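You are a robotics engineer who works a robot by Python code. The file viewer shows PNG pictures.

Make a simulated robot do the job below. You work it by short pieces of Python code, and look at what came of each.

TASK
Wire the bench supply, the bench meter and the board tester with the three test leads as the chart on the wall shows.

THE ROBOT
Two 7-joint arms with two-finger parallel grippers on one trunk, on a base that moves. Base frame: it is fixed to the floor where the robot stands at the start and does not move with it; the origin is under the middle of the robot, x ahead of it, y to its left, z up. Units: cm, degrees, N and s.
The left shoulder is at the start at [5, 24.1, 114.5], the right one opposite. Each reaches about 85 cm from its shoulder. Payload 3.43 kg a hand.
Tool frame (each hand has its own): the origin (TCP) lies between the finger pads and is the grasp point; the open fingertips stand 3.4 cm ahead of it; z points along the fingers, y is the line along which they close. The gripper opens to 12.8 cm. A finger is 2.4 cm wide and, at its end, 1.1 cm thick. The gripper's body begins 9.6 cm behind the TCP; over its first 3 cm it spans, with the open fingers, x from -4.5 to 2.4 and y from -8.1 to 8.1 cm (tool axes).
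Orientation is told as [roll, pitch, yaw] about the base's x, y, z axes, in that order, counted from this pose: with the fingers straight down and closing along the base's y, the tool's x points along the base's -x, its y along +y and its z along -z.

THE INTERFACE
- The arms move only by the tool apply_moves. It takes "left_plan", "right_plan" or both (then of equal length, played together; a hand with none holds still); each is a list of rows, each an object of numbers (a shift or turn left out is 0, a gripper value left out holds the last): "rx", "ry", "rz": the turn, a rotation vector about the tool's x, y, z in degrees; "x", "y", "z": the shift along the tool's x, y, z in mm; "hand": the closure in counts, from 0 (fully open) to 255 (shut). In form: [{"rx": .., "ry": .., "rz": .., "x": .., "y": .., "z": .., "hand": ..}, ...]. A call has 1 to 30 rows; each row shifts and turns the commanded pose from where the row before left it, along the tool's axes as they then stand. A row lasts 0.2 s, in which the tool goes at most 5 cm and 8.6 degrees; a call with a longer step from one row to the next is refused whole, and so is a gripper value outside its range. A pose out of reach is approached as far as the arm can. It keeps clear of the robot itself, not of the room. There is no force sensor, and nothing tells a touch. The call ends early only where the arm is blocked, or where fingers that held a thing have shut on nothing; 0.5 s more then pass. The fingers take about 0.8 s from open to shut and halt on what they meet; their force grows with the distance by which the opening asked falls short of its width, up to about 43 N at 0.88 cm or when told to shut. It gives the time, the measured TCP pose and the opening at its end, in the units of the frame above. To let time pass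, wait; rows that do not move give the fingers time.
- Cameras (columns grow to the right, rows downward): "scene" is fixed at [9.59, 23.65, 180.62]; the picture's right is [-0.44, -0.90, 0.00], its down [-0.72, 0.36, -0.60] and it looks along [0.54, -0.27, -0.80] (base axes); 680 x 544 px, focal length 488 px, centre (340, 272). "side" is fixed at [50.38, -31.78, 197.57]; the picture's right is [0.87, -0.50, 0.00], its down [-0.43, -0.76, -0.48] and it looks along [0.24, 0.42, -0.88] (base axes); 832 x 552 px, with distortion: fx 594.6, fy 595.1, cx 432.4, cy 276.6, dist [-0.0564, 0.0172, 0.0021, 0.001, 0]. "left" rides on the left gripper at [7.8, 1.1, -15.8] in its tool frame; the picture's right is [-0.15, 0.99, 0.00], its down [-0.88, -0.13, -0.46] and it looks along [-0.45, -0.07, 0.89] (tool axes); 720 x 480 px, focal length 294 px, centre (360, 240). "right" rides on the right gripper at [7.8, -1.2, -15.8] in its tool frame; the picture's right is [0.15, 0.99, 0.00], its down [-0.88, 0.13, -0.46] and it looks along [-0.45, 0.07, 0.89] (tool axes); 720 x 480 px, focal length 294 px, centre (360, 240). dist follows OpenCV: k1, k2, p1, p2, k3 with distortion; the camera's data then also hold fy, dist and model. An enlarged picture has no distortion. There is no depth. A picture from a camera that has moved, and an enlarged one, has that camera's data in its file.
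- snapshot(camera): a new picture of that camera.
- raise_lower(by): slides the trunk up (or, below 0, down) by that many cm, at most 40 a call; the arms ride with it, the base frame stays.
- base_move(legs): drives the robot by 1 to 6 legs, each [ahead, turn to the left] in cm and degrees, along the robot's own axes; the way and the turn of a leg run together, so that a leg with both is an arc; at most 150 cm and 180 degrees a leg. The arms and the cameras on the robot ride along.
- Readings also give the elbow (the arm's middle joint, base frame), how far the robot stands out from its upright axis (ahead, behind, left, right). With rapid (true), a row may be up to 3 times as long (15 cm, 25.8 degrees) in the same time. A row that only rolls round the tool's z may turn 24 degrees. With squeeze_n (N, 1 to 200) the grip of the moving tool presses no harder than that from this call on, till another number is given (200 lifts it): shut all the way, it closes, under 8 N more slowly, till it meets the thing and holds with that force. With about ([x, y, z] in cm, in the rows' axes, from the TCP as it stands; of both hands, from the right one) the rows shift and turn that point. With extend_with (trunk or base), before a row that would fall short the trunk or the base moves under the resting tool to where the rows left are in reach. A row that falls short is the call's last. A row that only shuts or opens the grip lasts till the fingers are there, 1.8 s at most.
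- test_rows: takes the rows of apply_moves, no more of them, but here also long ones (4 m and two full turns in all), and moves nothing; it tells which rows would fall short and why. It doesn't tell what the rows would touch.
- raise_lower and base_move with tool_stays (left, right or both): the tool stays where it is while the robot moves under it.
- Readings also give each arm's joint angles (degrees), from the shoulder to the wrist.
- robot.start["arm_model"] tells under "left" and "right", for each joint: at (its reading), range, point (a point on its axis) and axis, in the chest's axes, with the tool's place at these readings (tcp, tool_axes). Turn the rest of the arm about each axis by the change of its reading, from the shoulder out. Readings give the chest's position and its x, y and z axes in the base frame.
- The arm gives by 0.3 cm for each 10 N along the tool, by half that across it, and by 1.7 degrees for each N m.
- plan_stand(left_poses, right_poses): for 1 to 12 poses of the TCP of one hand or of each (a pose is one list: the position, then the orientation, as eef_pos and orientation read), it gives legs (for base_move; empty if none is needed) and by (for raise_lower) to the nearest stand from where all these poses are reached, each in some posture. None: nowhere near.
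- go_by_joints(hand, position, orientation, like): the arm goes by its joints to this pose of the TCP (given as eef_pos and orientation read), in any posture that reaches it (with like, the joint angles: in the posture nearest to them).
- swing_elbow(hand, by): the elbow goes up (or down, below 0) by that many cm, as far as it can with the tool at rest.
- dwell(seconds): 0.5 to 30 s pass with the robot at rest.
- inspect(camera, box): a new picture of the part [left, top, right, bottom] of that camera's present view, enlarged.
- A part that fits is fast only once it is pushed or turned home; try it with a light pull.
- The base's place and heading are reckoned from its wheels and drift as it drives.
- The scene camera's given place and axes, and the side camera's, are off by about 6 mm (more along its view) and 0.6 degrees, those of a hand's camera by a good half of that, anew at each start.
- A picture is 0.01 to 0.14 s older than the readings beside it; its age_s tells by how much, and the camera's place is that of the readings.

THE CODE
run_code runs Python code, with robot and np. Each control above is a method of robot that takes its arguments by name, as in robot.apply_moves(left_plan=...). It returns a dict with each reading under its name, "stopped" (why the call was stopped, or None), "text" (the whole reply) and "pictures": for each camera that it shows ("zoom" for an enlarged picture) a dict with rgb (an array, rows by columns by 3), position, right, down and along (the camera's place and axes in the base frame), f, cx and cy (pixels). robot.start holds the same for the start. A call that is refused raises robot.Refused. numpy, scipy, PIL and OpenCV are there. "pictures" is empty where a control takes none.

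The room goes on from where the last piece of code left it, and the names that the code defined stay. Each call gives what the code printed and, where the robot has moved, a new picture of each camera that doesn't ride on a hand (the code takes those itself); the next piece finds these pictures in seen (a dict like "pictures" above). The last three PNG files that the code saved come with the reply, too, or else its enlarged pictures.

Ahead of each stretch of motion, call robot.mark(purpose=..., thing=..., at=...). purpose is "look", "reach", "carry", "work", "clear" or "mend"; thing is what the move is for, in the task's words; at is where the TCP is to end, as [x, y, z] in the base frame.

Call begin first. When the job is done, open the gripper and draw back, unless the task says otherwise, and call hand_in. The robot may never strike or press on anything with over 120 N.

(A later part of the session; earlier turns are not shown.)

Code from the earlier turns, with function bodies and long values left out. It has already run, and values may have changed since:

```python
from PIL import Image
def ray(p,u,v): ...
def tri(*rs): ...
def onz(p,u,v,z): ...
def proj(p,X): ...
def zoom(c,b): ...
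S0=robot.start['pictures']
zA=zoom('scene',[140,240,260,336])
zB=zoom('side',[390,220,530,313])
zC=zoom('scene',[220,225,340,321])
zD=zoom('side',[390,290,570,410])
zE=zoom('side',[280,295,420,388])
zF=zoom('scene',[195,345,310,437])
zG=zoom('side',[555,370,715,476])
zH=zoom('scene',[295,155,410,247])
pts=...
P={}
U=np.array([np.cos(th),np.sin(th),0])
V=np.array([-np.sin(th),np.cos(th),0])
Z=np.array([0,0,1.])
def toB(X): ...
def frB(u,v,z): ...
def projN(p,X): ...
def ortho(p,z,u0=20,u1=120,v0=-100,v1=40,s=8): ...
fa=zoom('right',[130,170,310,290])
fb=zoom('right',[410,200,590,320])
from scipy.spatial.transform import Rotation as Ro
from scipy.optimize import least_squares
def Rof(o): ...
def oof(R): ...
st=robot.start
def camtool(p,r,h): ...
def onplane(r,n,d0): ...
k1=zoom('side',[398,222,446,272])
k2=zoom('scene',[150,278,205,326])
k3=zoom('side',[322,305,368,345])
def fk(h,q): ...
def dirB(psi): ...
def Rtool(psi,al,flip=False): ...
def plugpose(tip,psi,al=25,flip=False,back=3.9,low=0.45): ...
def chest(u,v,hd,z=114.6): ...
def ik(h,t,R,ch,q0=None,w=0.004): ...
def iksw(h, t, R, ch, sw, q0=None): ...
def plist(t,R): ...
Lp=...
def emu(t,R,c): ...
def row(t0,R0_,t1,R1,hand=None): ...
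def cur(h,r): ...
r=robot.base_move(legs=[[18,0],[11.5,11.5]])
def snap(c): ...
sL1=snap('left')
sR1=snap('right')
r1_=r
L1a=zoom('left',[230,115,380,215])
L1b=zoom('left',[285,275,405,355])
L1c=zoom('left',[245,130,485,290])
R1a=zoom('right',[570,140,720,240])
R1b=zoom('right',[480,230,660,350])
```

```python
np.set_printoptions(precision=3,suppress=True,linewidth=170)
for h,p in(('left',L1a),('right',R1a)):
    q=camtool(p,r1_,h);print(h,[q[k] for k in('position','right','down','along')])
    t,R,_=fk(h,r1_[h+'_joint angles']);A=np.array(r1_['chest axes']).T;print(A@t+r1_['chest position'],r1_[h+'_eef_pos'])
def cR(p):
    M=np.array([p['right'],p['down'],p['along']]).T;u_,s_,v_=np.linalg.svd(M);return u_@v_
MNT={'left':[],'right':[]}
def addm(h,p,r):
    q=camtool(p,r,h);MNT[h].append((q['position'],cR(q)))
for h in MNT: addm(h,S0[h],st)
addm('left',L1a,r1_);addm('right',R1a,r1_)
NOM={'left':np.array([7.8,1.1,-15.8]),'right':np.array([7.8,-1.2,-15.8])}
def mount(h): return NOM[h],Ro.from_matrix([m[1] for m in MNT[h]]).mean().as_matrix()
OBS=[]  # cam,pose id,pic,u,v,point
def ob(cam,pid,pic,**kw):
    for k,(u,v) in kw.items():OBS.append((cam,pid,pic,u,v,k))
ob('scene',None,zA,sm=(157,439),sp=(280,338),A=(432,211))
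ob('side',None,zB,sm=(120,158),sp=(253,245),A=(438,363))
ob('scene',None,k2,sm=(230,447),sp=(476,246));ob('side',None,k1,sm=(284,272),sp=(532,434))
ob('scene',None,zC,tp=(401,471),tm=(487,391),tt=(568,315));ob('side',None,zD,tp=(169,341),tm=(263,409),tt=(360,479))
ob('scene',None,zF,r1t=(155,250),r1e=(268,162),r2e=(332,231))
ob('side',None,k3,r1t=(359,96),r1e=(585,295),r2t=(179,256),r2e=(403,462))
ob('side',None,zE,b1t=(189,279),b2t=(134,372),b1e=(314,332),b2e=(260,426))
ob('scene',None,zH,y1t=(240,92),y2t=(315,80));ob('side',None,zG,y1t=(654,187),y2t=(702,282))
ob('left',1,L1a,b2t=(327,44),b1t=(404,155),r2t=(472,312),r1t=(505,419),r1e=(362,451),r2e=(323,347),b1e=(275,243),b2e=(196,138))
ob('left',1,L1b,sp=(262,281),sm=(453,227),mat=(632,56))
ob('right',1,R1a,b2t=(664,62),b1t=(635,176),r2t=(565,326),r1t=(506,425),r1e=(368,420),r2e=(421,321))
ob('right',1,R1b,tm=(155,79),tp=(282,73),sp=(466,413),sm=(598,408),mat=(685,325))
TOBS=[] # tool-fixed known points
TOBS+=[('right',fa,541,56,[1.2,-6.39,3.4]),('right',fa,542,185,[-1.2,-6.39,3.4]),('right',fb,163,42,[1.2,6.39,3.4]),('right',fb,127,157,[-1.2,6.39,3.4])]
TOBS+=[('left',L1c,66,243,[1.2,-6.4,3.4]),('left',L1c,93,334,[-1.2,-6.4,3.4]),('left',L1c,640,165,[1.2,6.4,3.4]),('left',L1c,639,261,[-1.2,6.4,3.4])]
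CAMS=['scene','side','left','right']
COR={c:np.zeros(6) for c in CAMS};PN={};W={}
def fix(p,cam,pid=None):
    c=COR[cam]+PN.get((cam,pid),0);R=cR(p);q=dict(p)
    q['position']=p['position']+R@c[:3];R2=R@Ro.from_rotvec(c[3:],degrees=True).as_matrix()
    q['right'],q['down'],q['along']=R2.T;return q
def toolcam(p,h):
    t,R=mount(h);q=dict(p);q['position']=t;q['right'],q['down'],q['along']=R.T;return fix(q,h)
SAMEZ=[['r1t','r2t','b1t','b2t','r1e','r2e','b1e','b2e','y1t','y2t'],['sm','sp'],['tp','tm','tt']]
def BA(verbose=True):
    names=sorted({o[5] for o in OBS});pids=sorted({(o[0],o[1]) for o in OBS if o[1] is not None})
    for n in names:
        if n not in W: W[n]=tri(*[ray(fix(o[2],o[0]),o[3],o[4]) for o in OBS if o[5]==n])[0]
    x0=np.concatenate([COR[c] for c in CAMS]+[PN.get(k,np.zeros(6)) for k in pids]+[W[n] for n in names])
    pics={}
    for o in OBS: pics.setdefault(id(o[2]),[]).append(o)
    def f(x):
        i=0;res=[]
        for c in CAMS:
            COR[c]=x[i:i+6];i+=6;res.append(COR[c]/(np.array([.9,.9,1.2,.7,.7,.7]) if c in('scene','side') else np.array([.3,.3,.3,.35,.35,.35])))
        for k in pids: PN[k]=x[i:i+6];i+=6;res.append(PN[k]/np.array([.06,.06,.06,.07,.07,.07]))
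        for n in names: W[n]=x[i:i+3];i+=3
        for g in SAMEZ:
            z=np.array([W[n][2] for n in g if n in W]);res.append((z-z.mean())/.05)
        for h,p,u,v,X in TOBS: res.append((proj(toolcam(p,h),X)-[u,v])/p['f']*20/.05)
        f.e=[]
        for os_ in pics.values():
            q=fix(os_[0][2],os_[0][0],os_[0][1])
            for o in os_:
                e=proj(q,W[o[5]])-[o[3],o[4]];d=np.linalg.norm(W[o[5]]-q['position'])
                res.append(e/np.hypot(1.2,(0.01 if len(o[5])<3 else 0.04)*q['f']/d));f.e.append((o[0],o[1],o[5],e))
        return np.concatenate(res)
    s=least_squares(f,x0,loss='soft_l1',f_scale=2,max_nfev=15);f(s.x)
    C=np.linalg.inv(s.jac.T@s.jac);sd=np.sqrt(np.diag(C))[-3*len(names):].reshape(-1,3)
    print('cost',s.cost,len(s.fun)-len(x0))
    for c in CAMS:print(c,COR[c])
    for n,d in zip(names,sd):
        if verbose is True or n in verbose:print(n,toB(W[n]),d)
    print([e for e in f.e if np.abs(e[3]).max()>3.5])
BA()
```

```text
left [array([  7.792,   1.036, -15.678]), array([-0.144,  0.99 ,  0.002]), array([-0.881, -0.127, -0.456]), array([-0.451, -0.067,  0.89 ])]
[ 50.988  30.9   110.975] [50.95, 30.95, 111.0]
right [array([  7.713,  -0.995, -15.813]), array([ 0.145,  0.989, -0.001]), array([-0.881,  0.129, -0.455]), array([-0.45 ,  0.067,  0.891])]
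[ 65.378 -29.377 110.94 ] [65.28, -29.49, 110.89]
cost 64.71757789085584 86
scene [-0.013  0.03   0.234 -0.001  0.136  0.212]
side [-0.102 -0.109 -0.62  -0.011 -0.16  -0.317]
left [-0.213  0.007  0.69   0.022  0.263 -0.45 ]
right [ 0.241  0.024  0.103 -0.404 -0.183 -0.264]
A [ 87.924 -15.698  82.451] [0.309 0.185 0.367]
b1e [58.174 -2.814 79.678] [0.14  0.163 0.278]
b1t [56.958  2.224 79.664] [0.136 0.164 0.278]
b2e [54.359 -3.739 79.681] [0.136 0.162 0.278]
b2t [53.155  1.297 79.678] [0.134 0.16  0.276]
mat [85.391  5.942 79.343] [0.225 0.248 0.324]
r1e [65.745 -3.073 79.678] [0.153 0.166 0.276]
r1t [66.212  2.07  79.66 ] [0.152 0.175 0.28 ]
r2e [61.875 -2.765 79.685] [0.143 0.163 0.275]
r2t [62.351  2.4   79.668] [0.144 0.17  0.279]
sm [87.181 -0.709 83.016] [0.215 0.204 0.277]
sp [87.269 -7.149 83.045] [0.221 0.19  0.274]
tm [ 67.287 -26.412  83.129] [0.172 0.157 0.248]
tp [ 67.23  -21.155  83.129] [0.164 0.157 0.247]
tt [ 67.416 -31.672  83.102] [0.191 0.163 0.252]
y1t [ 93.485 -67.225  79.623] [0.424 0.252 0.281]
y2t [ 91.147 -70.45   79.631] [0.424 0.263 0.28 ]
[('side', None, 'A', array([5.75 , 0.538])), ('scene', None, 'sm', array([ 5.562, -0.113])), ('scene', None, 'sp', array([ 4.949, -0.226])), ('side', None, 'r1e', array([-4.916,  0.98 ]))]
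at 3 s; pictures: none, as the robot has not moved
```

```python
def BA(verbose=True,it=6):
    names=sorted({o[5] for o in OBS});pids=sorted({(o[0],o[1]) for o in OBS if o[1] is not None})
    for n in names:
        if n not in W: W[n]=tri(*[ray(fix(o[2],o[0]),o[3],o[4]) for o in OBS if o[5]==n])[0]
    x0=np.concatenate([COR[c] for c in CAMS]+[PN.get(k,np.zeros(6)) for k in pids]+[W[n] for n in names])
    pics={}
    for o in OBS: pics.setdefault(id(o[2]),[]).append(o)
    def f(x):
        i=0;res=[]
        for c in CAMS:
            COR[c]=x[i:i+6];i+=6;res.append(COR[c]/(np.array([.9,.9,1.2,.7,.7,.7]) if c in('scene','side') else np.array([.25,.25,.35,.3,.3,.3])))
        for k in pids: PN[k]=x[i:i+6];i+=6;res.append(PN[k]/np.array([.06,.06,.06,.07,.07,.07]))
        for n in names: W[n]=x[i:i+3];i+=3
        for g in SAMEZ:
            z=np.array([W[n][2] for n in g if n in W]);res.append((z-z.mean())/.05)
        f.t=[]
        for h,p,u,v,X in TOBS: f.t.append((proj(toolcam(p,h),X)-[u,v])/p['f']*20);res.append(f.t[-1]/TS)
        f.e=[]
        for os_ in pics.values():
            q=fix(os_[0][2],os_[0][0],os_[0][1])
            for o in os_:
                e=proj(q,W[o[5]])-[o[3],o[4]];d=np.linalg.norm(W[o[5]]-q['position'])
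                res.append(e/np.hypot(1.2,(0.01 if len(o[5])<3 else 0.04)*q['f']/d));f.e.append((o[0],o[1],o[5],e))
        return np.concatenate(res)
    x=x0.copy()
    for _ in range(it):
        r0=f(x.copy());J=np.array([(f(x+1e-4*e)-r0)/1e-4 for e in np.eye(len(x))]).T
        w=1/np.sqrt(1+(r0/2.5)**2) if _>0 else np.ones(len(r0));H=J.T@(J*w[:,None]);dx=-np.linalg.solve(H,J.T@(w*r0));x=x+dx
        if _>0 and np.abs(dx).max()<5e-3:break
    r0=f(x);sd=np.sqrt(np.diag(np.linalg.inv(H)))[-3*len(names):].reshape(-1,3)
    print('chi2',r0@r0,len(r0)-len(x0))
    for c in CAMS:print(c,COR[c])
    for n,d in zip(names,sd):
        if verbose is True or n in verbose:print(n,toB(W[n]),d)
    print([e for e in f.e if np.abs(e[3]).max()>3.5]);print('tool res',np.abs(f.t).max())
TS=.05
BA()
```

```text
chi2 28.39311049575814 86
scene [-0.7    0.166  0.786 -0.022  0.596  0.599]
side [ 0.137  0.028  0.124 -0.019 -0.425  0.248]
left [-0.148 -0.031  0.616 -0.092  0.041 -0.148]
right [ 0.195  0.069  0.051 -0.264 -0.024 -0.066]
A [ 86.773 -15.705  83.75 ] [0.174 0.145 0.23 ]
b1e [57.892 -2.716 80.472] [0.118 0.131 0.212]
b1t [56.72   2.273 80.457] [0.116 0.133 0.212]
b2e [54.121 -3.598 80.473] [0.116 0.129 0.211]
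b2t [52.958  1.386 80.464] [0.115 0.13  0.21 ]
mat [84.847  5.755 80.106] [0.174 0.198 0.254]
r1e [65.369 -3.057 80.462] [0.122 0.133 0.209]
r1t [65.854  2.03  80.47 ] [0.123 0.142 0.214]
r2e [61.55  -2.716 80.466] [0.117 0.13  0.208]
r2t [62.048  2.406 80.466] [0.12  0.138 0.213]
sm [86.542 -0.891 83.774] [0.159 0.164 0.216]
sp [86.579 -7.26  83.782] [0.16  0.152 0.212]
tm [ 66.76  -26.204  83.767] [0.123 0.116 0.185]
tp [ 66.741 -20.997  83.772] [0.119 0.12  0.184]
tt [ 66.791 -31.362  83.763] [0.14  0.118 0.191]
y1t [ 92.014 -66.541  80.463] [0.314 0.181 0.214]
y2t [ 89.699 -69.703  80.464] [0.314 0.188 0.214]
[('side', None, 'r1e', array([-3.603,  1.45 ]))]
tool res 0.0649599852632871
at 3 s; pictures: none, as the robot has not moved
```

```python
def chof(r): return np.array(r['chest position']),np.array(r['chest axes']).T
CH=chof(r1_)
def azim(a,b): d=toB(a)-toB(b);return float(np.degrees(np.arctan2(d[1],d[0])))
print([azim(W[k+'t'],W[k+'e']) for k in('r1','r2','b1','b2')],azim(W['sm'],W['sp']),azim(W['tp'],W['tt']))
AL=22
tg,Rg=plugpose(W['r1t'],azim(W['r1t'],W['r1e']),AL)
tpre=tg+np.array([0,0,13]);Rpre=Rtool(65,17)
np.set_printoptions(precision=1)
for sw in(75,85,95,105):
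    q,e,el,wr=iksw('left',tpre,Rpre,CH,sw);print(sw,q,e,el,wr)
q,e,el,wr=iksw('left',tpre,Rpre,CH,90)
qa_=np.array(r1_['left_joint angles'])
for s in np.linspace(0,1,11):
    t,R,ps=fk('left',qa_+(q-qa_)*s);print(toB(CH[1]@t+CH[0]),toB(CH[1]@ps[3]+CH[0]),oof(CH[1]@R))
```

```text
[84.55936782609012, 84.45103580824176, 103.22457015353402, 103.13181562095241] 90.33855801054756 90.27379180108314
75 [ 90.4  31.5 -81.  121.1 -89.3 114.  -14.9] 0.5554592696550328 [ 66.4  21.3 115. ] [ 62.6  -8.2 119.2]
85 [ 90.6  31.4 -81.2 121.1 -89.2 114.  -14.8] 0.039170561084417 [ 66.4  21.3 115.1] [ 62.5  -8.3 119.2]
95 [100.   31.9 -90.9 121.1 -84.9 105.9 -15.3] 1.7583629870153005e-14 [ 66.   21.6 119.2] [ 62.5  -8.3 119.2]
105 [ 110.    31.  -101.3  121.1  -80.5   97.1  -16.4] 4.976809093078996e-14 [ 65.   21.4 123.5] [ 62.5  -8.3 119.2]
[ 58.9   9.  111. ] [ 44.8  35.6 133.6] [ 0.  -0.  11.2]
[ 60.5  12.8 110.4] [ 42.7  39.1 129.4] [-5.4 -0.2 29.8]
[ 61.4  15.1 108.6] [ 41.9  41.4 124.4] [-10.2   3.8  45.1]
[ 62.1  15.7 106.1] [ 42.7  42.6 119.3] [-12.5  10.2  56.6]
[ 62.8  14.4 103.4] [ 45.   42.4 114.6] [-11.5  16.6  65.1]
[ 63.4  11.7 101. ] [ 48.5  41.  111. ] [-7.8 20.8 71.4]
[63.7  8.1 99.2] [ 52.7  38.5 108.9] [-2.6 21.4 76.2]
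[63.8  4.4 97.9] [ 57.2  35.  108.5] [ 2.4 17.6 79.4]
[63.9  1.2 97. ] [ 61.2  30.9 109.9] [ 5.3  9.4 81.5]
[64.3 -1.  96.5] [ 64.4  26.3 112.8] [ 5.  -2.6 83.6]
[65.5 -2.  96.6] [ 66.3  21.5 117. ] [  0.  -17.   87.5]
at 3 s; pictures: none, as the robot has not moved
```

```python
def fl(x): return [float(v) for v in x]
tpre=tg+np.array([0,0,10])-2.0*dirB(84.5);Rpre=Rtool(84.5,AL)
q,e,el,wr=iksw('left',tpre,Rpre,CH,95);print(q,e,el,wr)
robot.mark(purpose='reach',thing='red test lead, first plug',at=fl(tg))
r=robot.go_by_joints(hand='left',position=fl(tpre),orientation=fl(oof(Rpre)),like=fl(q));print(r['text']);last=r
np.set_printoptions(precision=3)
print(tpre,oof(Rpre))
CMD={'left':(tpre,Rpre),'right':cur('right',r)}
def zat(cam,X,w=120,base=None):
    p=base or snap(cam);c=proj(fix(p,cam),X);H,Wd=p['rgb'].shape[:2];h=w*H/Wd
    l=min(max(c[0]-w/2,0),Wd-w);t=min(max(c[1]-h/2,0),H-h)
    return zoom(cam,[int(l),int(t),int(l+w),int(t+h)])
def save(n,*ps,g=1.0):
    hh=max(p['rgb'].shape[0] for p in ps)
    Image.fromarray(np.clip(np.hstack([np.pad(p['rgb'],((0,hh-p['rgb'].shape[0]),(0,0),(0,0))) for p in ps])*g,0,255).astype('u1')).save(n+'.png')
s=snap('left');addm('left',s,r)
L2a=zat('left',(W['r1t']+W['b2e'])/2,200,s)
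save('a',s);save('b',L2a)
```

```text
[ 95.5  23.5 -93.8 111.7 -84.5 108.6   3.9] 7.452602344062134e-13 [ 67.3  17.1 117.1] [ 64.4 -12.8 115.5]
Traceback (most recent call last):
  File "code21", line 6, in <module>
    r=robot.go_by_joints(hand='left',position=fl(tpre),orientation=fl(oof(Rpre)),like=fl(q));print(r['text']);last=r
Refused: it found no way there; nothing moved
at 3 s; pictures: scene, side
```

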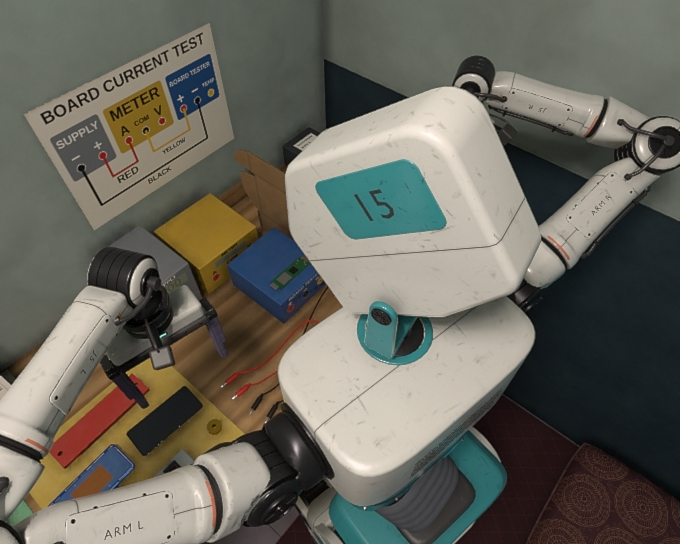

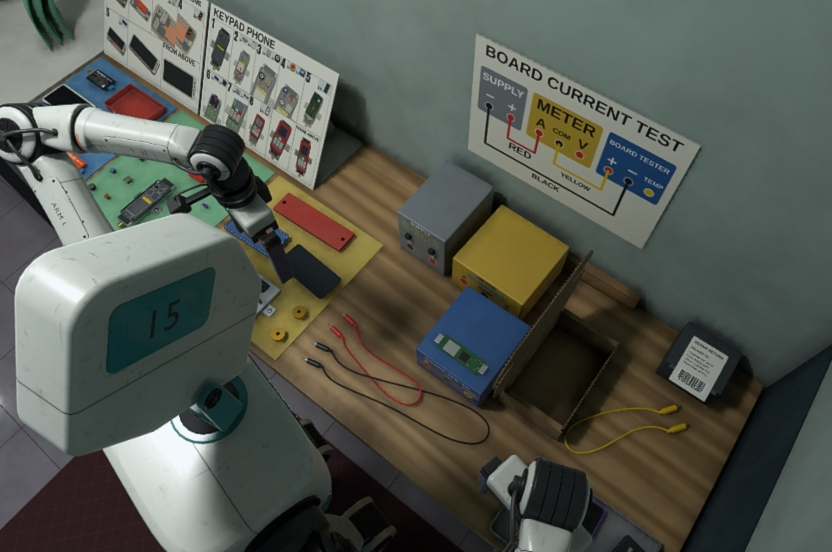

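```python
def zat(cam,X,w=120,base=None):
    p=base or snap(cam);c=proj(fix(p,cam),X);H,Wd=p['rgb'].shape[:2];h=w*H/Wd
    l=min(max(c[0]-w/2,0),Wd-w);t=min(max(c[1]-h/2,0),H-h)
    return zoom(cam,[int(l),int(t),int(l+w),int(t+h)])
def save(n,*ps,g=1.0):
    hh=max(p['rgb'].shape[0] for p in ps)
    Image.fromarray(np.clip(np.hstack([np.pad(p['rgb'],((0,hh-p['rgb'].shape[0]),(0,0),(0,0))) for p in ps])*g,0,255).astype('u1')).save(n+'.png')
ok=False
for dz,psi,al,sw in[(11,80,20,105),(13,65,17,100),(15,55,12,100),(18,40,10,100),(20,30,10,90)]:
    tpre=tg+np.array([0,0,dz]);Rpre=Rtool(psi,al)
    q,e,el,wr=iksw('left',tpre,Rpre,CH,sw);print(q,e,el,wr)
    try:
        r=robot.go_by_joints(hand='left',position=fl(tpre),orientation=fl(oof(Rpre)),like=fl(q));ok=True;break
    except robot.Refused as ex: print(ex)
np.set_printoptions(precision=3)
if ok:
    print(r['text']);last=r
    print(tpre,oof(Rpre))
    CMD={'left':(tpre,Rpre),'right':cur('right',r)}
    s=snap('left');addm('left',s,r)
    L2a=zat('left',(W['r1t']+W['b2e'])/2,200,s)
    save('a',s);save('b',L2a)
```

```text
[ 106.6   27.7 -103.   116.6  -79.9   99.    -2.6] 3.9574345897687835e-14 [ 65.9  19.6 122.1] [ 64.  -10.  116.8]
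it found no way there; nothing moved
[105.   31.7 -96.1 121.1 -82.7 101.5 -15.8] 8.57738703378777e-11 [ 65.5  21.6 121.3] [ 62.5  -8.3 119.2]
it found no way there; nothing moved
[108.6  36.2 -94.9 122.8 -79.8  97.7 -28.4] 5.771373319159789e-13 [ 64.3  24.  122.7] [ 62.6  -6.  121.7]
t: 7.0
left_eef_pos: [61.3, 23.22, 98.69]
left_orientation: [-0.1, -11.9, 77.5]
left_gripper_width: 12.8
left_joint angles: [106.6, 36.3, -93.0, 122.7, -80.7, 99.1, -28.3]
left_elbow: [50.34, 47.07, 121.88]
right_eef_pos: [65.31, -29.48, 110.9]
right_orientation: [0.0, -0.1, 11.2]
right_gripper_width: 12.78
right_joint angles: [11.5, 118.7, 13.3, 119.0, -52.7, 96.6, -148.3]
right_elbow: [42.82, -48.34, 129.97]
trunk travel left (down, up): [-31.6, 8.5]
robot x, y, heading: [28.72, 0.92, 11.2]
stands out: [44.0, 28.0, 46.7, 58.5]
chest position: [28.88, 0.92, 114.53]
chest axes: [[0.9809, 0.1946, 0.0], [-0.1946, 0.9809, 0.0], [0.0, 0.0, 1.0]]
[61.256 23.194 98.622] [  0.  -12.   77.5]
at 7 s; pictures: scene, side, a.png, b.png
```

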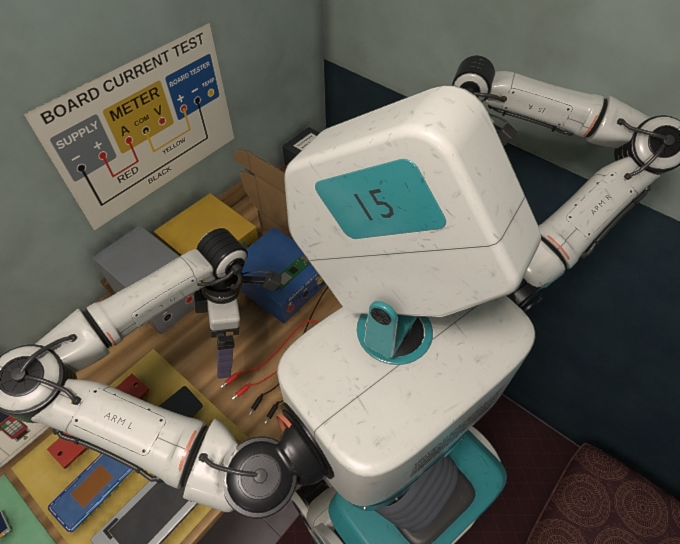

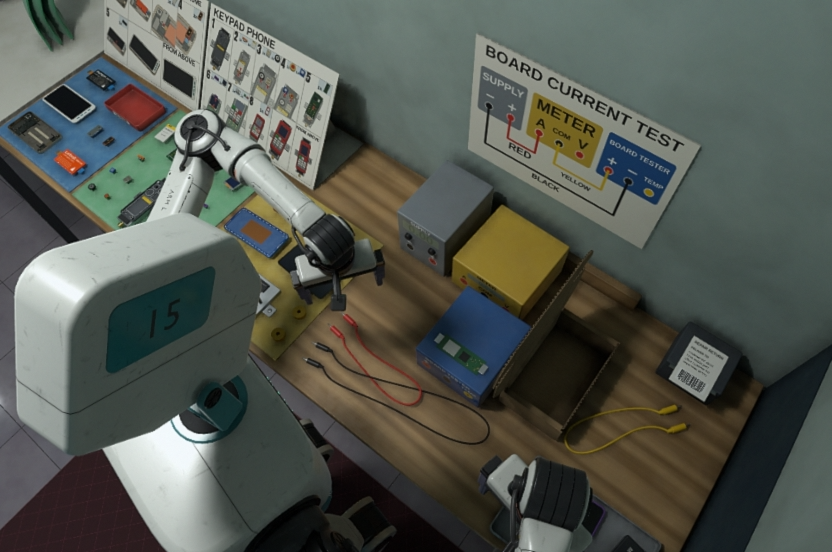

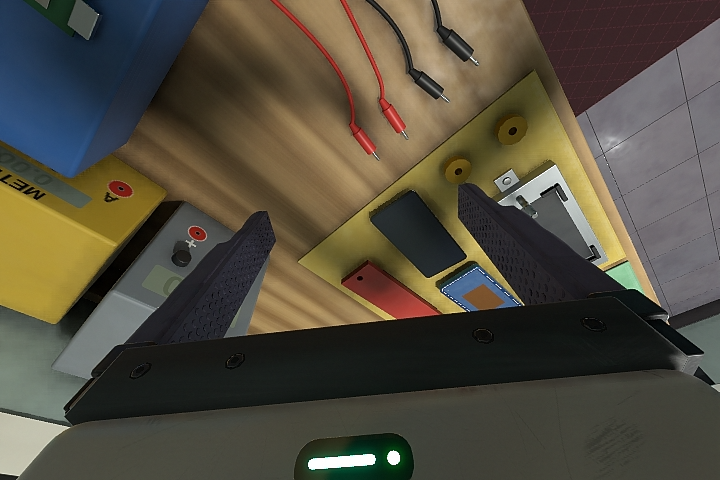

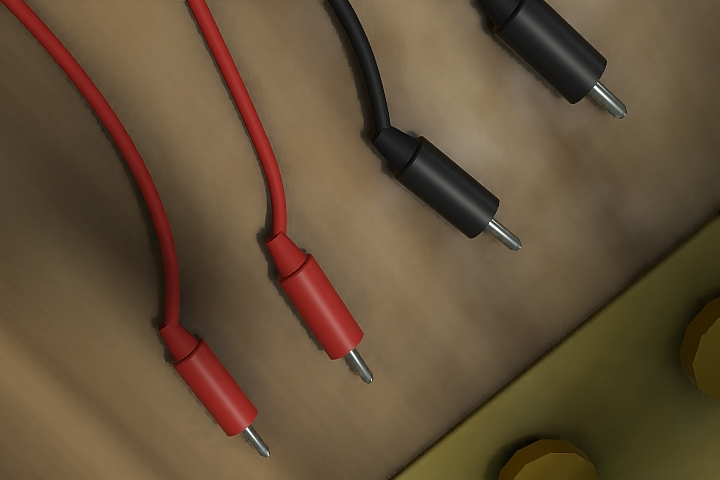

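```python
L2b=zoom('left',[85,165,235,265]);L2c=zoom('left',[225,190,345,270]);L2d=zoom('left',[410,165,530,245])
from scipy.spatial.transform import Slerp
from scipy.interpolate import PchipInterpolator
def handc(w): return float(np.clip(255*(1-w/12.8),0,255))
def path(h,wps,v=3.5,wv=7.0,start=None,n=None,ease=True):
    ps=[start or CMD[h]]+list(wps)
    T=np.array([p[0] for p in ps]);Rs=Ro.from_matrix([p[1] for p in ps])
    seg=[max(np.linalg.norm(T[i+1]-T[i])/v,np.degrees((Rs[i].inv()*Rs[i+1]).magnitude())/wv,1e-3) for i in range(len(ps)-1)]
    s=np.r_[0,np.cumsum(seg)];fi=PchipInterpolator(s,np.array([toB(t) for t in T]));sl=Slerp(s,Rs)
    n=n or int(np.ceil(s[-1]))+(1 if ease and s[-1]>2 else 0)
    while True:
        w=np.ones(n)
        if ease and n>3:w[0]=.6;w[-1]=.5
        ss=np.minimum(np.cumsum(w)/w.sum()*s[-1],s[-1])
        out=[(frB(*fi(x)),sl(x).as_matrix()) for x in ss]
        al=[ps[0]]+out
        if max(np.linalg.norm(a[0]-b[0]) for a,b in zip(al,out))<4.9 and max(np.degrees(Ro.from_matrix(a[1].T@b[1]).magnitude()) for a,b in zip(al,out))<8.5:return out
        n+=1
def rows(h,ps,hand=None,start=None):
    al=[start or CMD[h]]+ps
    rs=[row(*a,*b) for a,b in zip(al,ps)]
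    if hand is not None:
        if isinstance(hand,dict):
            for i,w in hand.items():rs[i]['hand']=handc(w)
        else: rs[0]['hand']=handc(hand)
    return rs
def brief(r,h):
    t,R=cur(h,r);print(h,'t',r['t'],'stop',r['stopped'],'pos',toB(t),'err',toB(t)-toB(CMD[h][0]),'rot err',Ro.from_matrix(CMD[h][1].T@R).as_rotvec(degrees=True),'w',r[h+'_gripper_width'],'q',r[h+'_joint angles'],'elbow',toB(r[h+'_elbow']),'chest z',r['chest position'][2])
def go(h,wps,hand=None,test=False,kw={},**k):
    global last
    ps=path(h,wps,**k);rs=rows(h,ps,hand)
    tr=robot.test_rows(**{h+'_plan':rs})['text']
    if test or 'every row' not in tr: print(len(rs),'TEST',tr);return None
    r=robot.apply_moves(**{h+'_plan':rs},**kw);last=r;CMD[h]=ps[-1];brief(r,h)
    if r['stopped']:print(r['text'])
    return r
go('left',[(tg+4*Z,Rg),(tg,Rg),(tg+4*Z,Rg),plugpose(W['A']-2*U,0,AL),plugpose(W['A']+1.5*U,0,AL)],test=True)
save('a',L2b);save('b',L2c,L2d,g=1.5)
```

```text
21 TEST every row is in reach
at 7 s; pictures: scene, side, a.png, b.png
```

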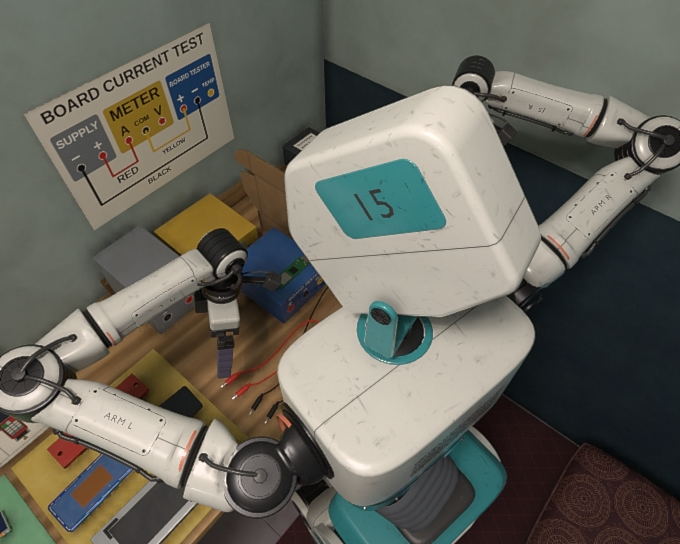

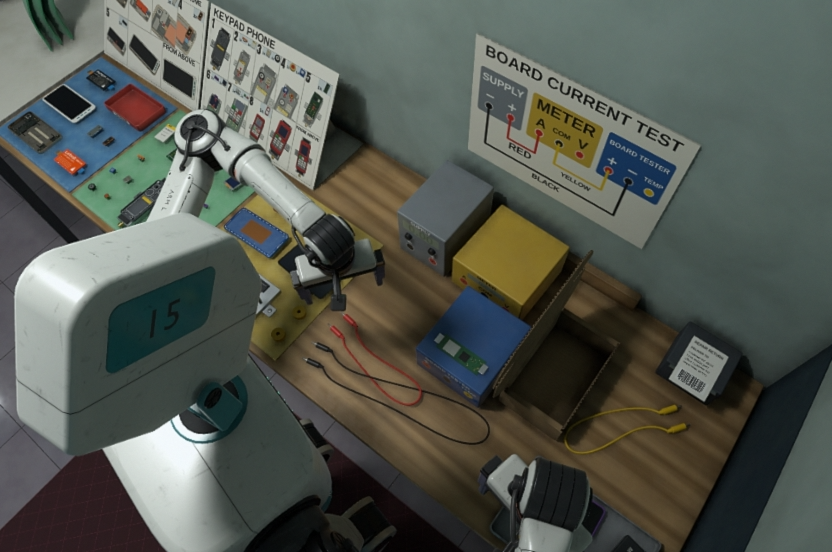

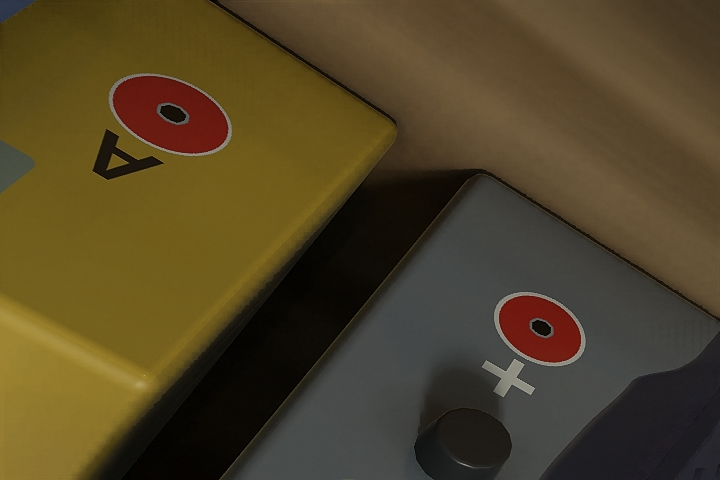

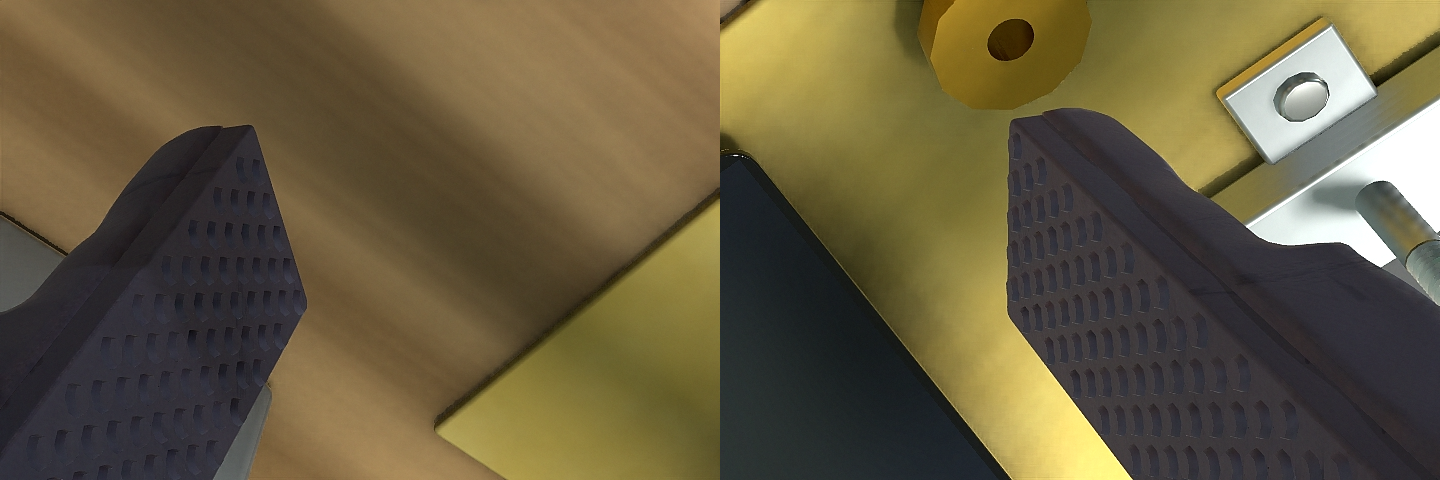

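```python
ob('left',2,L2a,r1t=(267,455),r2t=(370,381),b1t=(519,248),b2t=(623,115))
ob('left',2,L2b,A=(173.5,113),sp=(541,328));ob('left',2,L2c,mat=(435,429))
TOBS[4:]=[('left',L2c,252,125,[1.2,-6.4,3.4]),('left',L2c,308,306,[-1.2,-6.4,3.4]),('left',L2d,291,119,[1.2,6.4,3.4]),('left',L2d,287,313,[-1.2,6.4,3.4])]
BA()
tg,Rg=plugpose(W['r1t'],azim(W['r1t'],W['r1e']),AL)
r=go('left',[(tg+3.5*Z,Rg)],hand=3.0)
s=snap('left');addm('left',s,r)
L3a=zat('left',(W['r1t']+W['b1e'])/2,240,s)
save('a',s);save('b',L3a)
```

```text
chi2 30.039540630117088 100
scene [-0.663  0.183  0.686 -0.018  0.531  0.611]
side [ 0.175  0.099  0.059  0.064 -0.455  0.221]
left [-0.223 -0.034  0.568 -0.094  0.205 -0.129]
right [ 0.178  0.05   0.053 -0.322  0.023 -0.059]
A [ 86.867 -15.605  83.735] [0.12  0.099 0.158]
b1e [57.946 -2.628 80.481] [0.082 0.09  0.146]
b1t [56.769  2.369 80.467] [0.076 0.087 0.143]
b2e [54.173 -3.513 80.481] [0.082 0.09  0.146]
b2t [53.002  1.468 80.474] [0.079 0.084 0.141]
mat [84.928  5.876 80.137] [0.107 0.137 0.18 ]
r1e [65.43  -2.961 80.471] [0.077 0.088 0.142]
r1t [65.912  2.129 80.481] [0.076 0.092 0.145]
r2e [61.607 -2.624 80.473] [0.075 0.086 0.141]
r2t [62.104  2.5   80.477] [0.075 0.091 0.145]
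sm [86.618 -0.782 83.804] [0.099 0.11  0.152]
sp [86.659 -7.156 83.81 ] [0.1   0.102 0.148]
tm [ 66.834 -26.132  83.754] [0.086 0.089 0.142]
tp [ 66.813 -20.919  83.761] [0.081 0.09  0.14 ]
tt [ 66.867 -31.294  83.751] [0.105 0.094 0.149]
y1t [ 92.118 -66.473  80.471] [0.241 0.16  0.148]
y2t [ 89.801 -69.636  80.473] [0.244 0.166 0.148]
[('side', None, 'r1e', array([-3.666,  1.479]))]
tool res 0.05377003089547799
left t 8.5 stop None pos [65.631 -2.052 87.13 ] err [ 0.102 -0.138 -0.003] rot err [ 0.057 -0.    -0.106] w 3.05 q [95.8, 25.0, -106.7, 113.1, -89.5, 96.9, 3.3] elbow [ 67.077  18.163 117.07 ] chest z 114.49
at 9 s; pictures: scene, side, a.png, b.png
```

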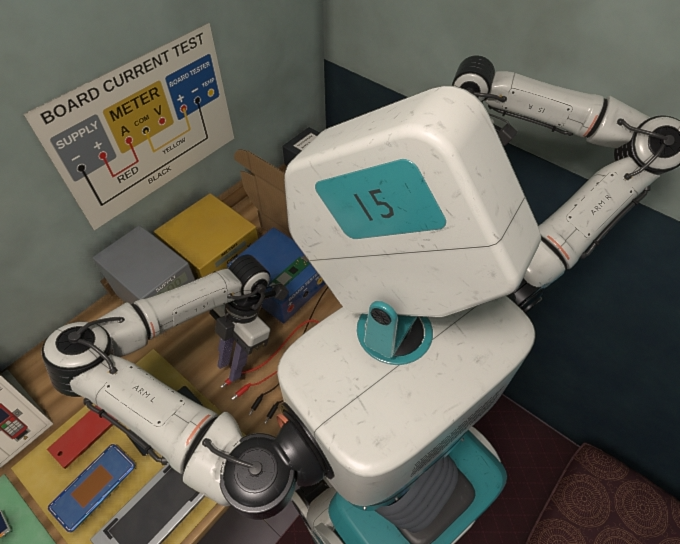

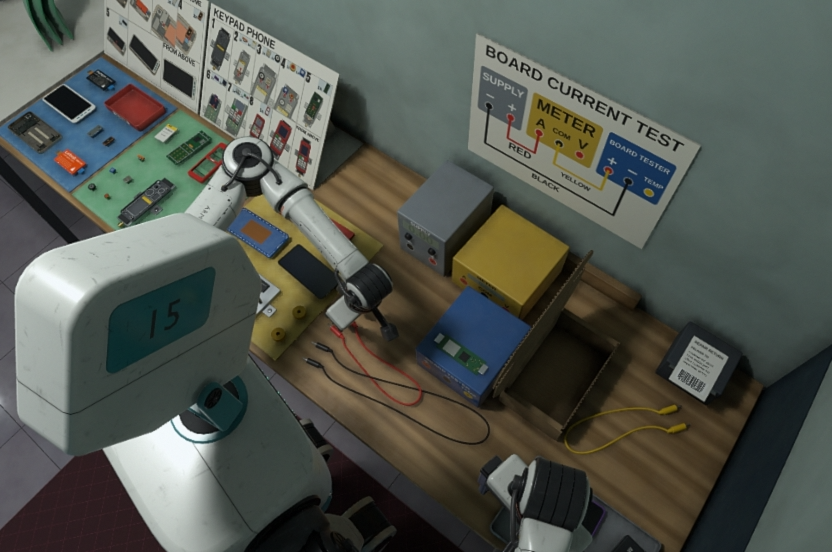

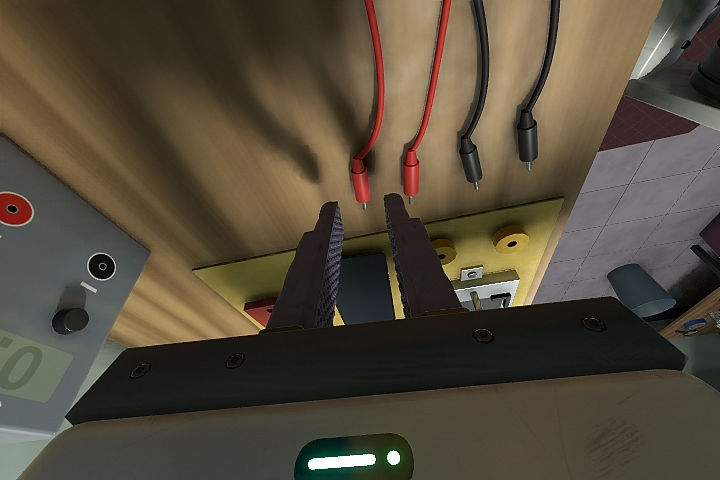

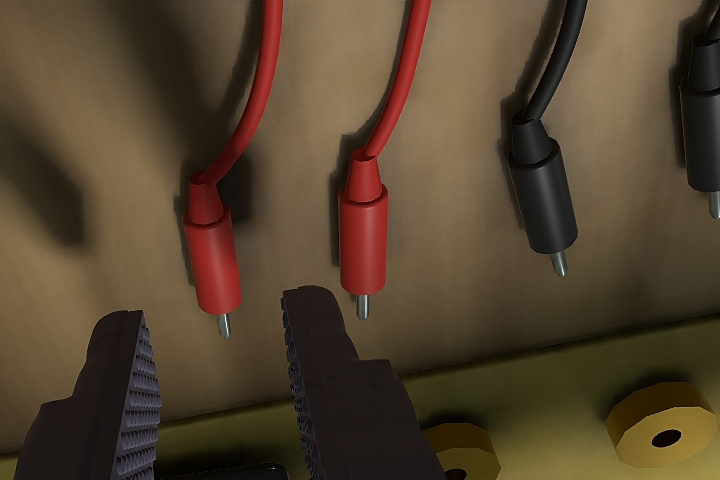

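```python
L3b=zoom('left',[0,170,210,310]);L3c=zoom('left',[315,140,435,220]);S3=zoom('scene',[200,340,285,408])
save('a',L3b);save('b',L3c);save('c',S3)
```

```text
at 9 s; pictures: a.png, b.png, c.png
```

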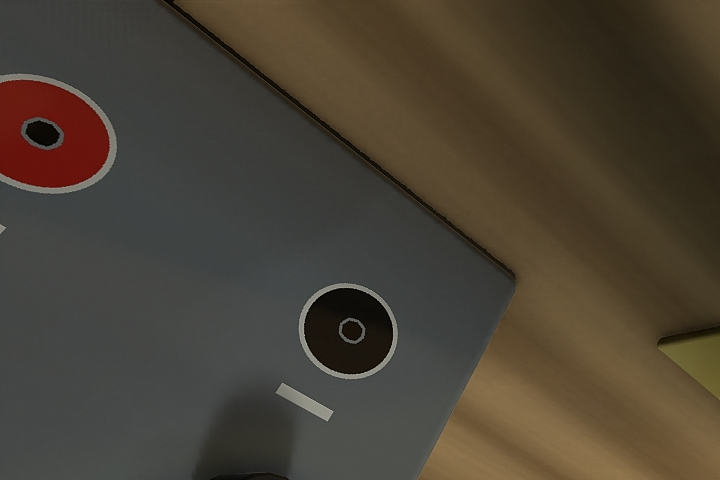

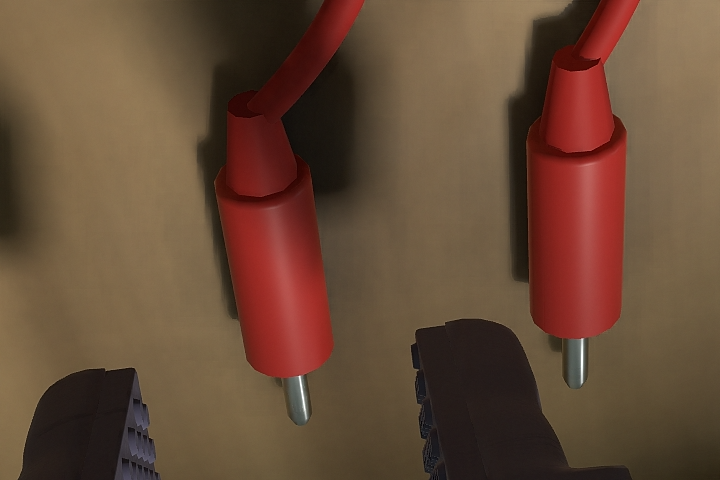

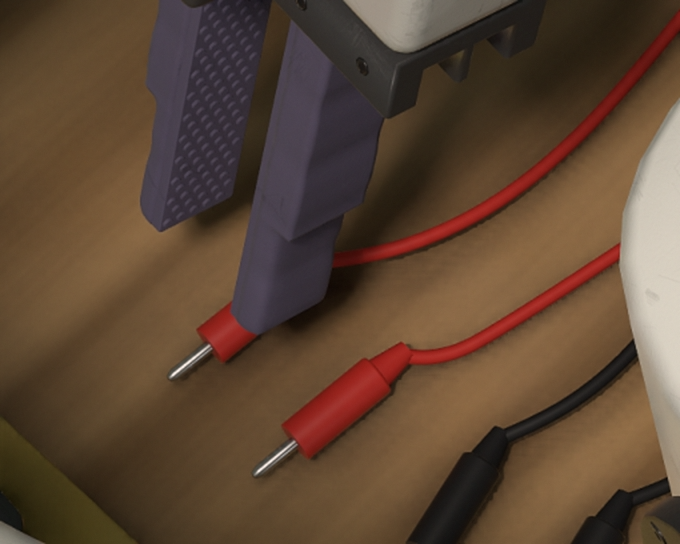

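```python
ob('left',3,L3b,sp=(42,133),sm=(352,331),mat=(658,343))
ob('left',3,L3c,r1t=(301,421),r2t=(575,385),r1e=(249,104),r2e=(576,58))
ob('left',3,L3a,b1t=(562,274),b1e=(526,117))
ob('scene',None,S3,r1t=(170,378),r2t=(253,475))
TOBS=[(h,p,u,v,[X[0],np.sign(X[1])*6.455,X[2]]) for h,p,u,v,X in TOBS]
TOBS+=[('left',L3c,135,368,[1.2,-1.58,3.4]),('left',L3c,416,329,[1.2,1.58,3.4])]
BA()
def toolpose(p,h,pid=None):
    q=fix(p,h,pid);m=toolcam(p,h);R=cR(q)@cR(m).T;return q['position']-R@m['position'],R
t,R=toolpose(L3c,'left',3);print(toB(t),toB(CMD['left'][0]),toB(toolpose(L3c,'left')[0]))
for X in([-1.2,-1.58,3.4],[1.2,-1.58,3.4]):print(proj(fix(S3,'scene'),t+R@X),toB(t+R@X))
q=fix(L3c,'left',3)
for uv in[(527,140),(627,135),(531,305),(620,303),(577,136)]:print(toB(onz(q,*uv,W['r2t'][2])))
print(PN)
```

```text
chi2 32.709429336336505 126
scene [-0.429  0.048  0.453 -0.035  0.461  0.59 ]
side [-0.037  0.259 -0.175  0.139 -0.339  0.163]
left [-0.211 -0.038  0.442 -0.11   0.144 -0.168]
right [ 0.222  0.045 -0.138 -0.38  -0.092 -0.09 ]
A [ 86.882 -15.672  83.807] [0.099 0.085 0.133]
b1e [57.914 -2.703 80.507] [0.063 0.07  0.105]
b1t [56.747  2.311 80.493] [0.059 0.071 0.102]
b2e [54.145 -3.581 80.51 ] [0.067 0.078 0.109]
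b2t [52.977  1.408 80.499] [0.062 0.072 0.103]
mat [84.969  5.844 80.131] [0.078 0.114 0.132]
r1e [65.425 -3.03  80.493] [0.055 0.071 0.105]
r1t [65.904  2.07  80.513] [0.054 0.074 0.103]
r2e [61.596 -2.684 80.5  ] [0.055 0.069 0.103]
r2t [62.102  2.447 80.507] [0.055 0.073 0.103]
sm [86.633 -0.818 83.865] [0.072 0.09  0.109]
sp [86.68  -7.207 83.864] [0.074 0.084 0.106]
tm [ 66.8   -26.213  83.859] [0.072 0.079 0.123]
tp [ 66.778 -20.999  83.863] [0.066 0.079 0.119]
tt [ 66.836 -31.383  83.853] [0.092 0.085 0.13 ]
y1t [ 92.196 -66.623  80.501] [0.21  0.148 0.111]
y2t [ 89.873 -69.792  80.502] [0.214 0.153 0.111]
[]
tool res 0.047774702717615566
[65.551 -2.08  87.089] [65.529 -1.914 87.133] [65.568 -2.1   87.055]
[159.624 234.699] [67.348  0.153 84.391]
[233.331 196.39 ] [67.143 -2.062 83.489]
[62.298 -1.718 80.507]
[61.108 -1.472 80.507]
[62.542  0.864 80.507]
[61.389  1.147 80.507]
[61.701 -1.617 80.507]
{('left', 1): array([ 0.024,  0.026,  0.004, -0.033,  0.035, -0.016]), ('right', 1): array([-0.012,  0.002,  0.003, -0.017, -0.018, -0.011]), ('left', 2): array([-0.003, -0.042,  0.012,  0.041,  0.006, -0.005]), ('left', 3): array([ 0.025,  0.03 , -0.01 , -0.019, -0.006,  0.021])}
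at 9 s; pictures: none, as the robot has not moved
```

```python
def grab(h,pose,via=[]):
    global last
    ps=path(h,via+[pose],v=2.0,ease=False);rs=rows(h,ps)+[{'hand':255}]
    r=robot.apply_moves(**{h+'_plan':rs});last=r;CMD[h]=ps[-1];brief(r,h);return r
r=grab('left',(CMD['left'][0]-3.45*Z,Rg))
L4=zoom('left',[305,165,425,245]);addm('left',L4,r);S4=zoom('scene',[200,340,285,408])
save('a',L4,S4)
```

```text
left t 10.0 stop None pos [65.614 -1.883 83.55 ] err [ 0.085  0.032 -0.133] rot err [ 0.157 -0.    -0.106] w 1.07 q [92.1, 24.4, -109.5, 111.8, -93.9, 94.1, 3.7] elbow [ 67.484  17.605 114.93 ] chest z 114.5
at 10 s; pictures: scene, side, a.png
```

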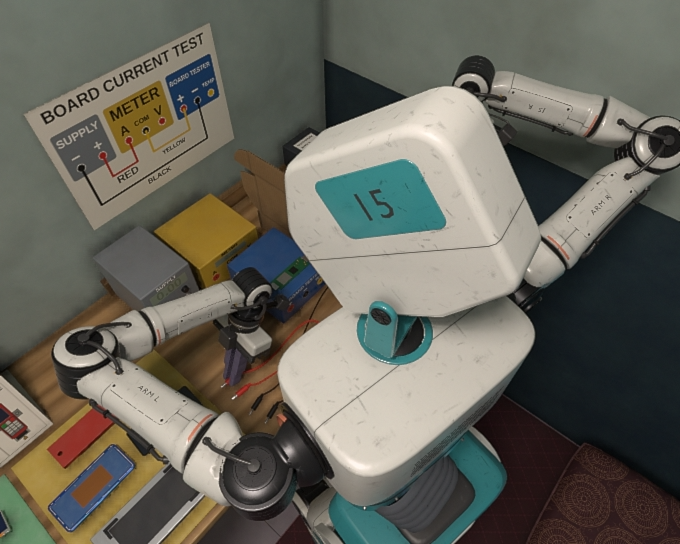

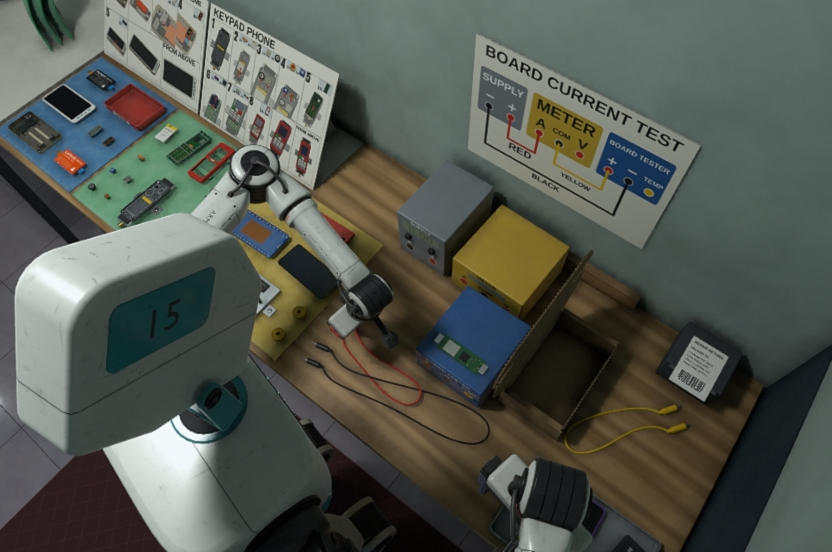

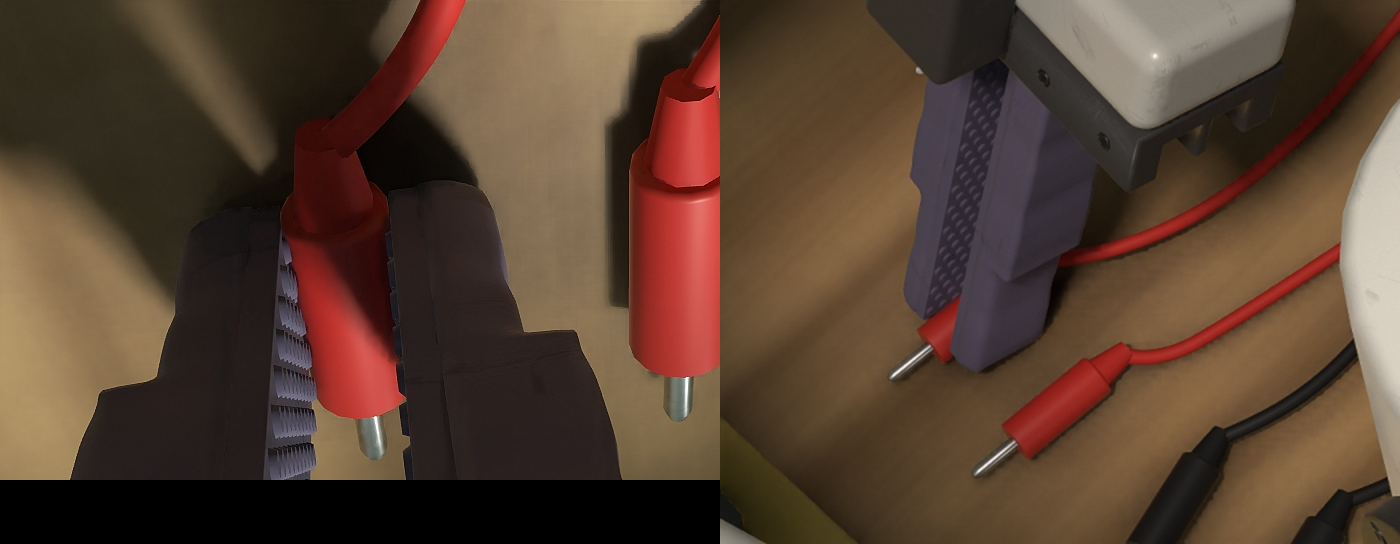

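```python
for k,(a,b) in pts.items():
    if k[:4] in('tes ','met ','sup '):
        X,e=tri(ray(fix(a[0],'scene'),*a[1:]),ray(fix(b[0],'side'),*b[1:]));P[k]=X;print(k,toB(X),e)
print('COM',toB(onplane(ray(fix(zB,'side'),560,449),U,toB(W['A'])[0])))
def inhand(p,h,tipuv,enduv,z=80.5):
    q=fix(p,h);t,R=toolpose(p,h)
    a=onz(q,*tipuv,z);b=onz(q,*enduv,z);print('tool',toB(t),'tip',toB(a),'end',toB(b),'len',np.linalg.norm(a-b),'az',azim(a,b))
    return R.T@(a-t),R.T@(a-b)/np.linalg.norm(a-b)
tipT,axT=inhand(L4,'left',(374,456),(317,135));print(tipT,axT)
print(toB(onz(fix(L4,'left'),678,417,80.5)),toB(W['r2t']))
```

```text
sup top FR [ 86.872 -10.344  94.578] [0.03, 0.03]
sup bot FR [ 86.949 -10.343  79.785] [0.03, 0.03]
met top FL [ 87.09  -12.552  90.183] [0.01, 0.01]
met bot FL [ 86.984 -12.465  80.136] [0.01, 0.01]
tes top BL [ 84.507 -18.286  88.084] [0.02, 0.02]
tes top FL [ 66.967 -18.428  88.212] [0.04, 0.04]
tes top FR [ 66.888 -33.977  88.359] [0.04, 0.04]
tes top BR [ 84.683 -33.894  88.104] [0.01, 0.01]
tes bot FR [ 67.008 -34.077  80.09 ] [0.04, 0.04]
COM [ 86.882 -21.199  83.437]
tool [65.516 -1.824 83.503] tip [65.905  2.115 80.5  ] end [65.423 -3.041 80.5  ] len 5.178652091618881 az 84.6531835735008
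[-2.545 -0.014  4.268] [-0.927  0.001  0.375]
[62.116  2.47  80.5  ] [62.102  2.447 80.507]
at 10 s; pictures: none, as the robot has not moved
```

```python
def inspose(tip,tipT,axT,psi=0.3,roll=0,pitch=0):
    # tool pose that puts the held plug's tip at tip, its axis along psi; roll>0 leans the hand to the left
    a=axT/np.linalg.norm(axT);up=-np.array([0,0,1.]);up=up-a*(up@a);up/=np.linalg.norm(up)
    d=dirB(psi);l=np.cross(Z,d);ro=np.radians(roll);u2=np.cos(ro)*Z+np.sin(ro)*l
    R=np.array([d,u2,np.cross(d,u2)]).T@np.array([a,up,np.cross(a,up)])
    R=Ro.from_rotvec(-l*pitch,degrees=True).as_matrix()@R
    return np.array(tip)-R@tipT,R
D=dirB(0.3)
fin=inspose(W['A']+1.4*D,tipT,axT,roll=12)
robot.mark(purpose='carry',thing='red test lead to meter A',at=fl(fin[0]))
wp=[inspose(frB(67.5,1.8,85.5),tipT,axT,psi=74),inspose(frB(78,-7,86),tipT,axT,psi=25,roll=8),inspose(W['A']-3.2*D+1.0*V+0.3*Z,tipT,axT,psi=4,roll=12),inspose(W['A']-1.5*D,tipT,axT,roll=12)]
r=go('left',wp)
s=snap('left');L5=zoom('left',[305,195,425,275]);addm('left',L5,r);D5=zat('side',W['A']-2*D,70)
save('a',s);save('b',L5);save('c',D5)
```

```text
left t 13.3 stop None pos [ 81.49  -15.137  86.68 ] err [ 0.07  -0.077 -0.061] rot err [-0.085 -0.243 -0.18 ] w 1.07 q [95.0, 24.6, -107.8, 97.5, -111.0, 61.5, -85.0] elbow [ 67.3    17.552 116.2  ] chest z 114.41
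at 13 s; pictures: scene, side, a.png, b.png, c.png
```

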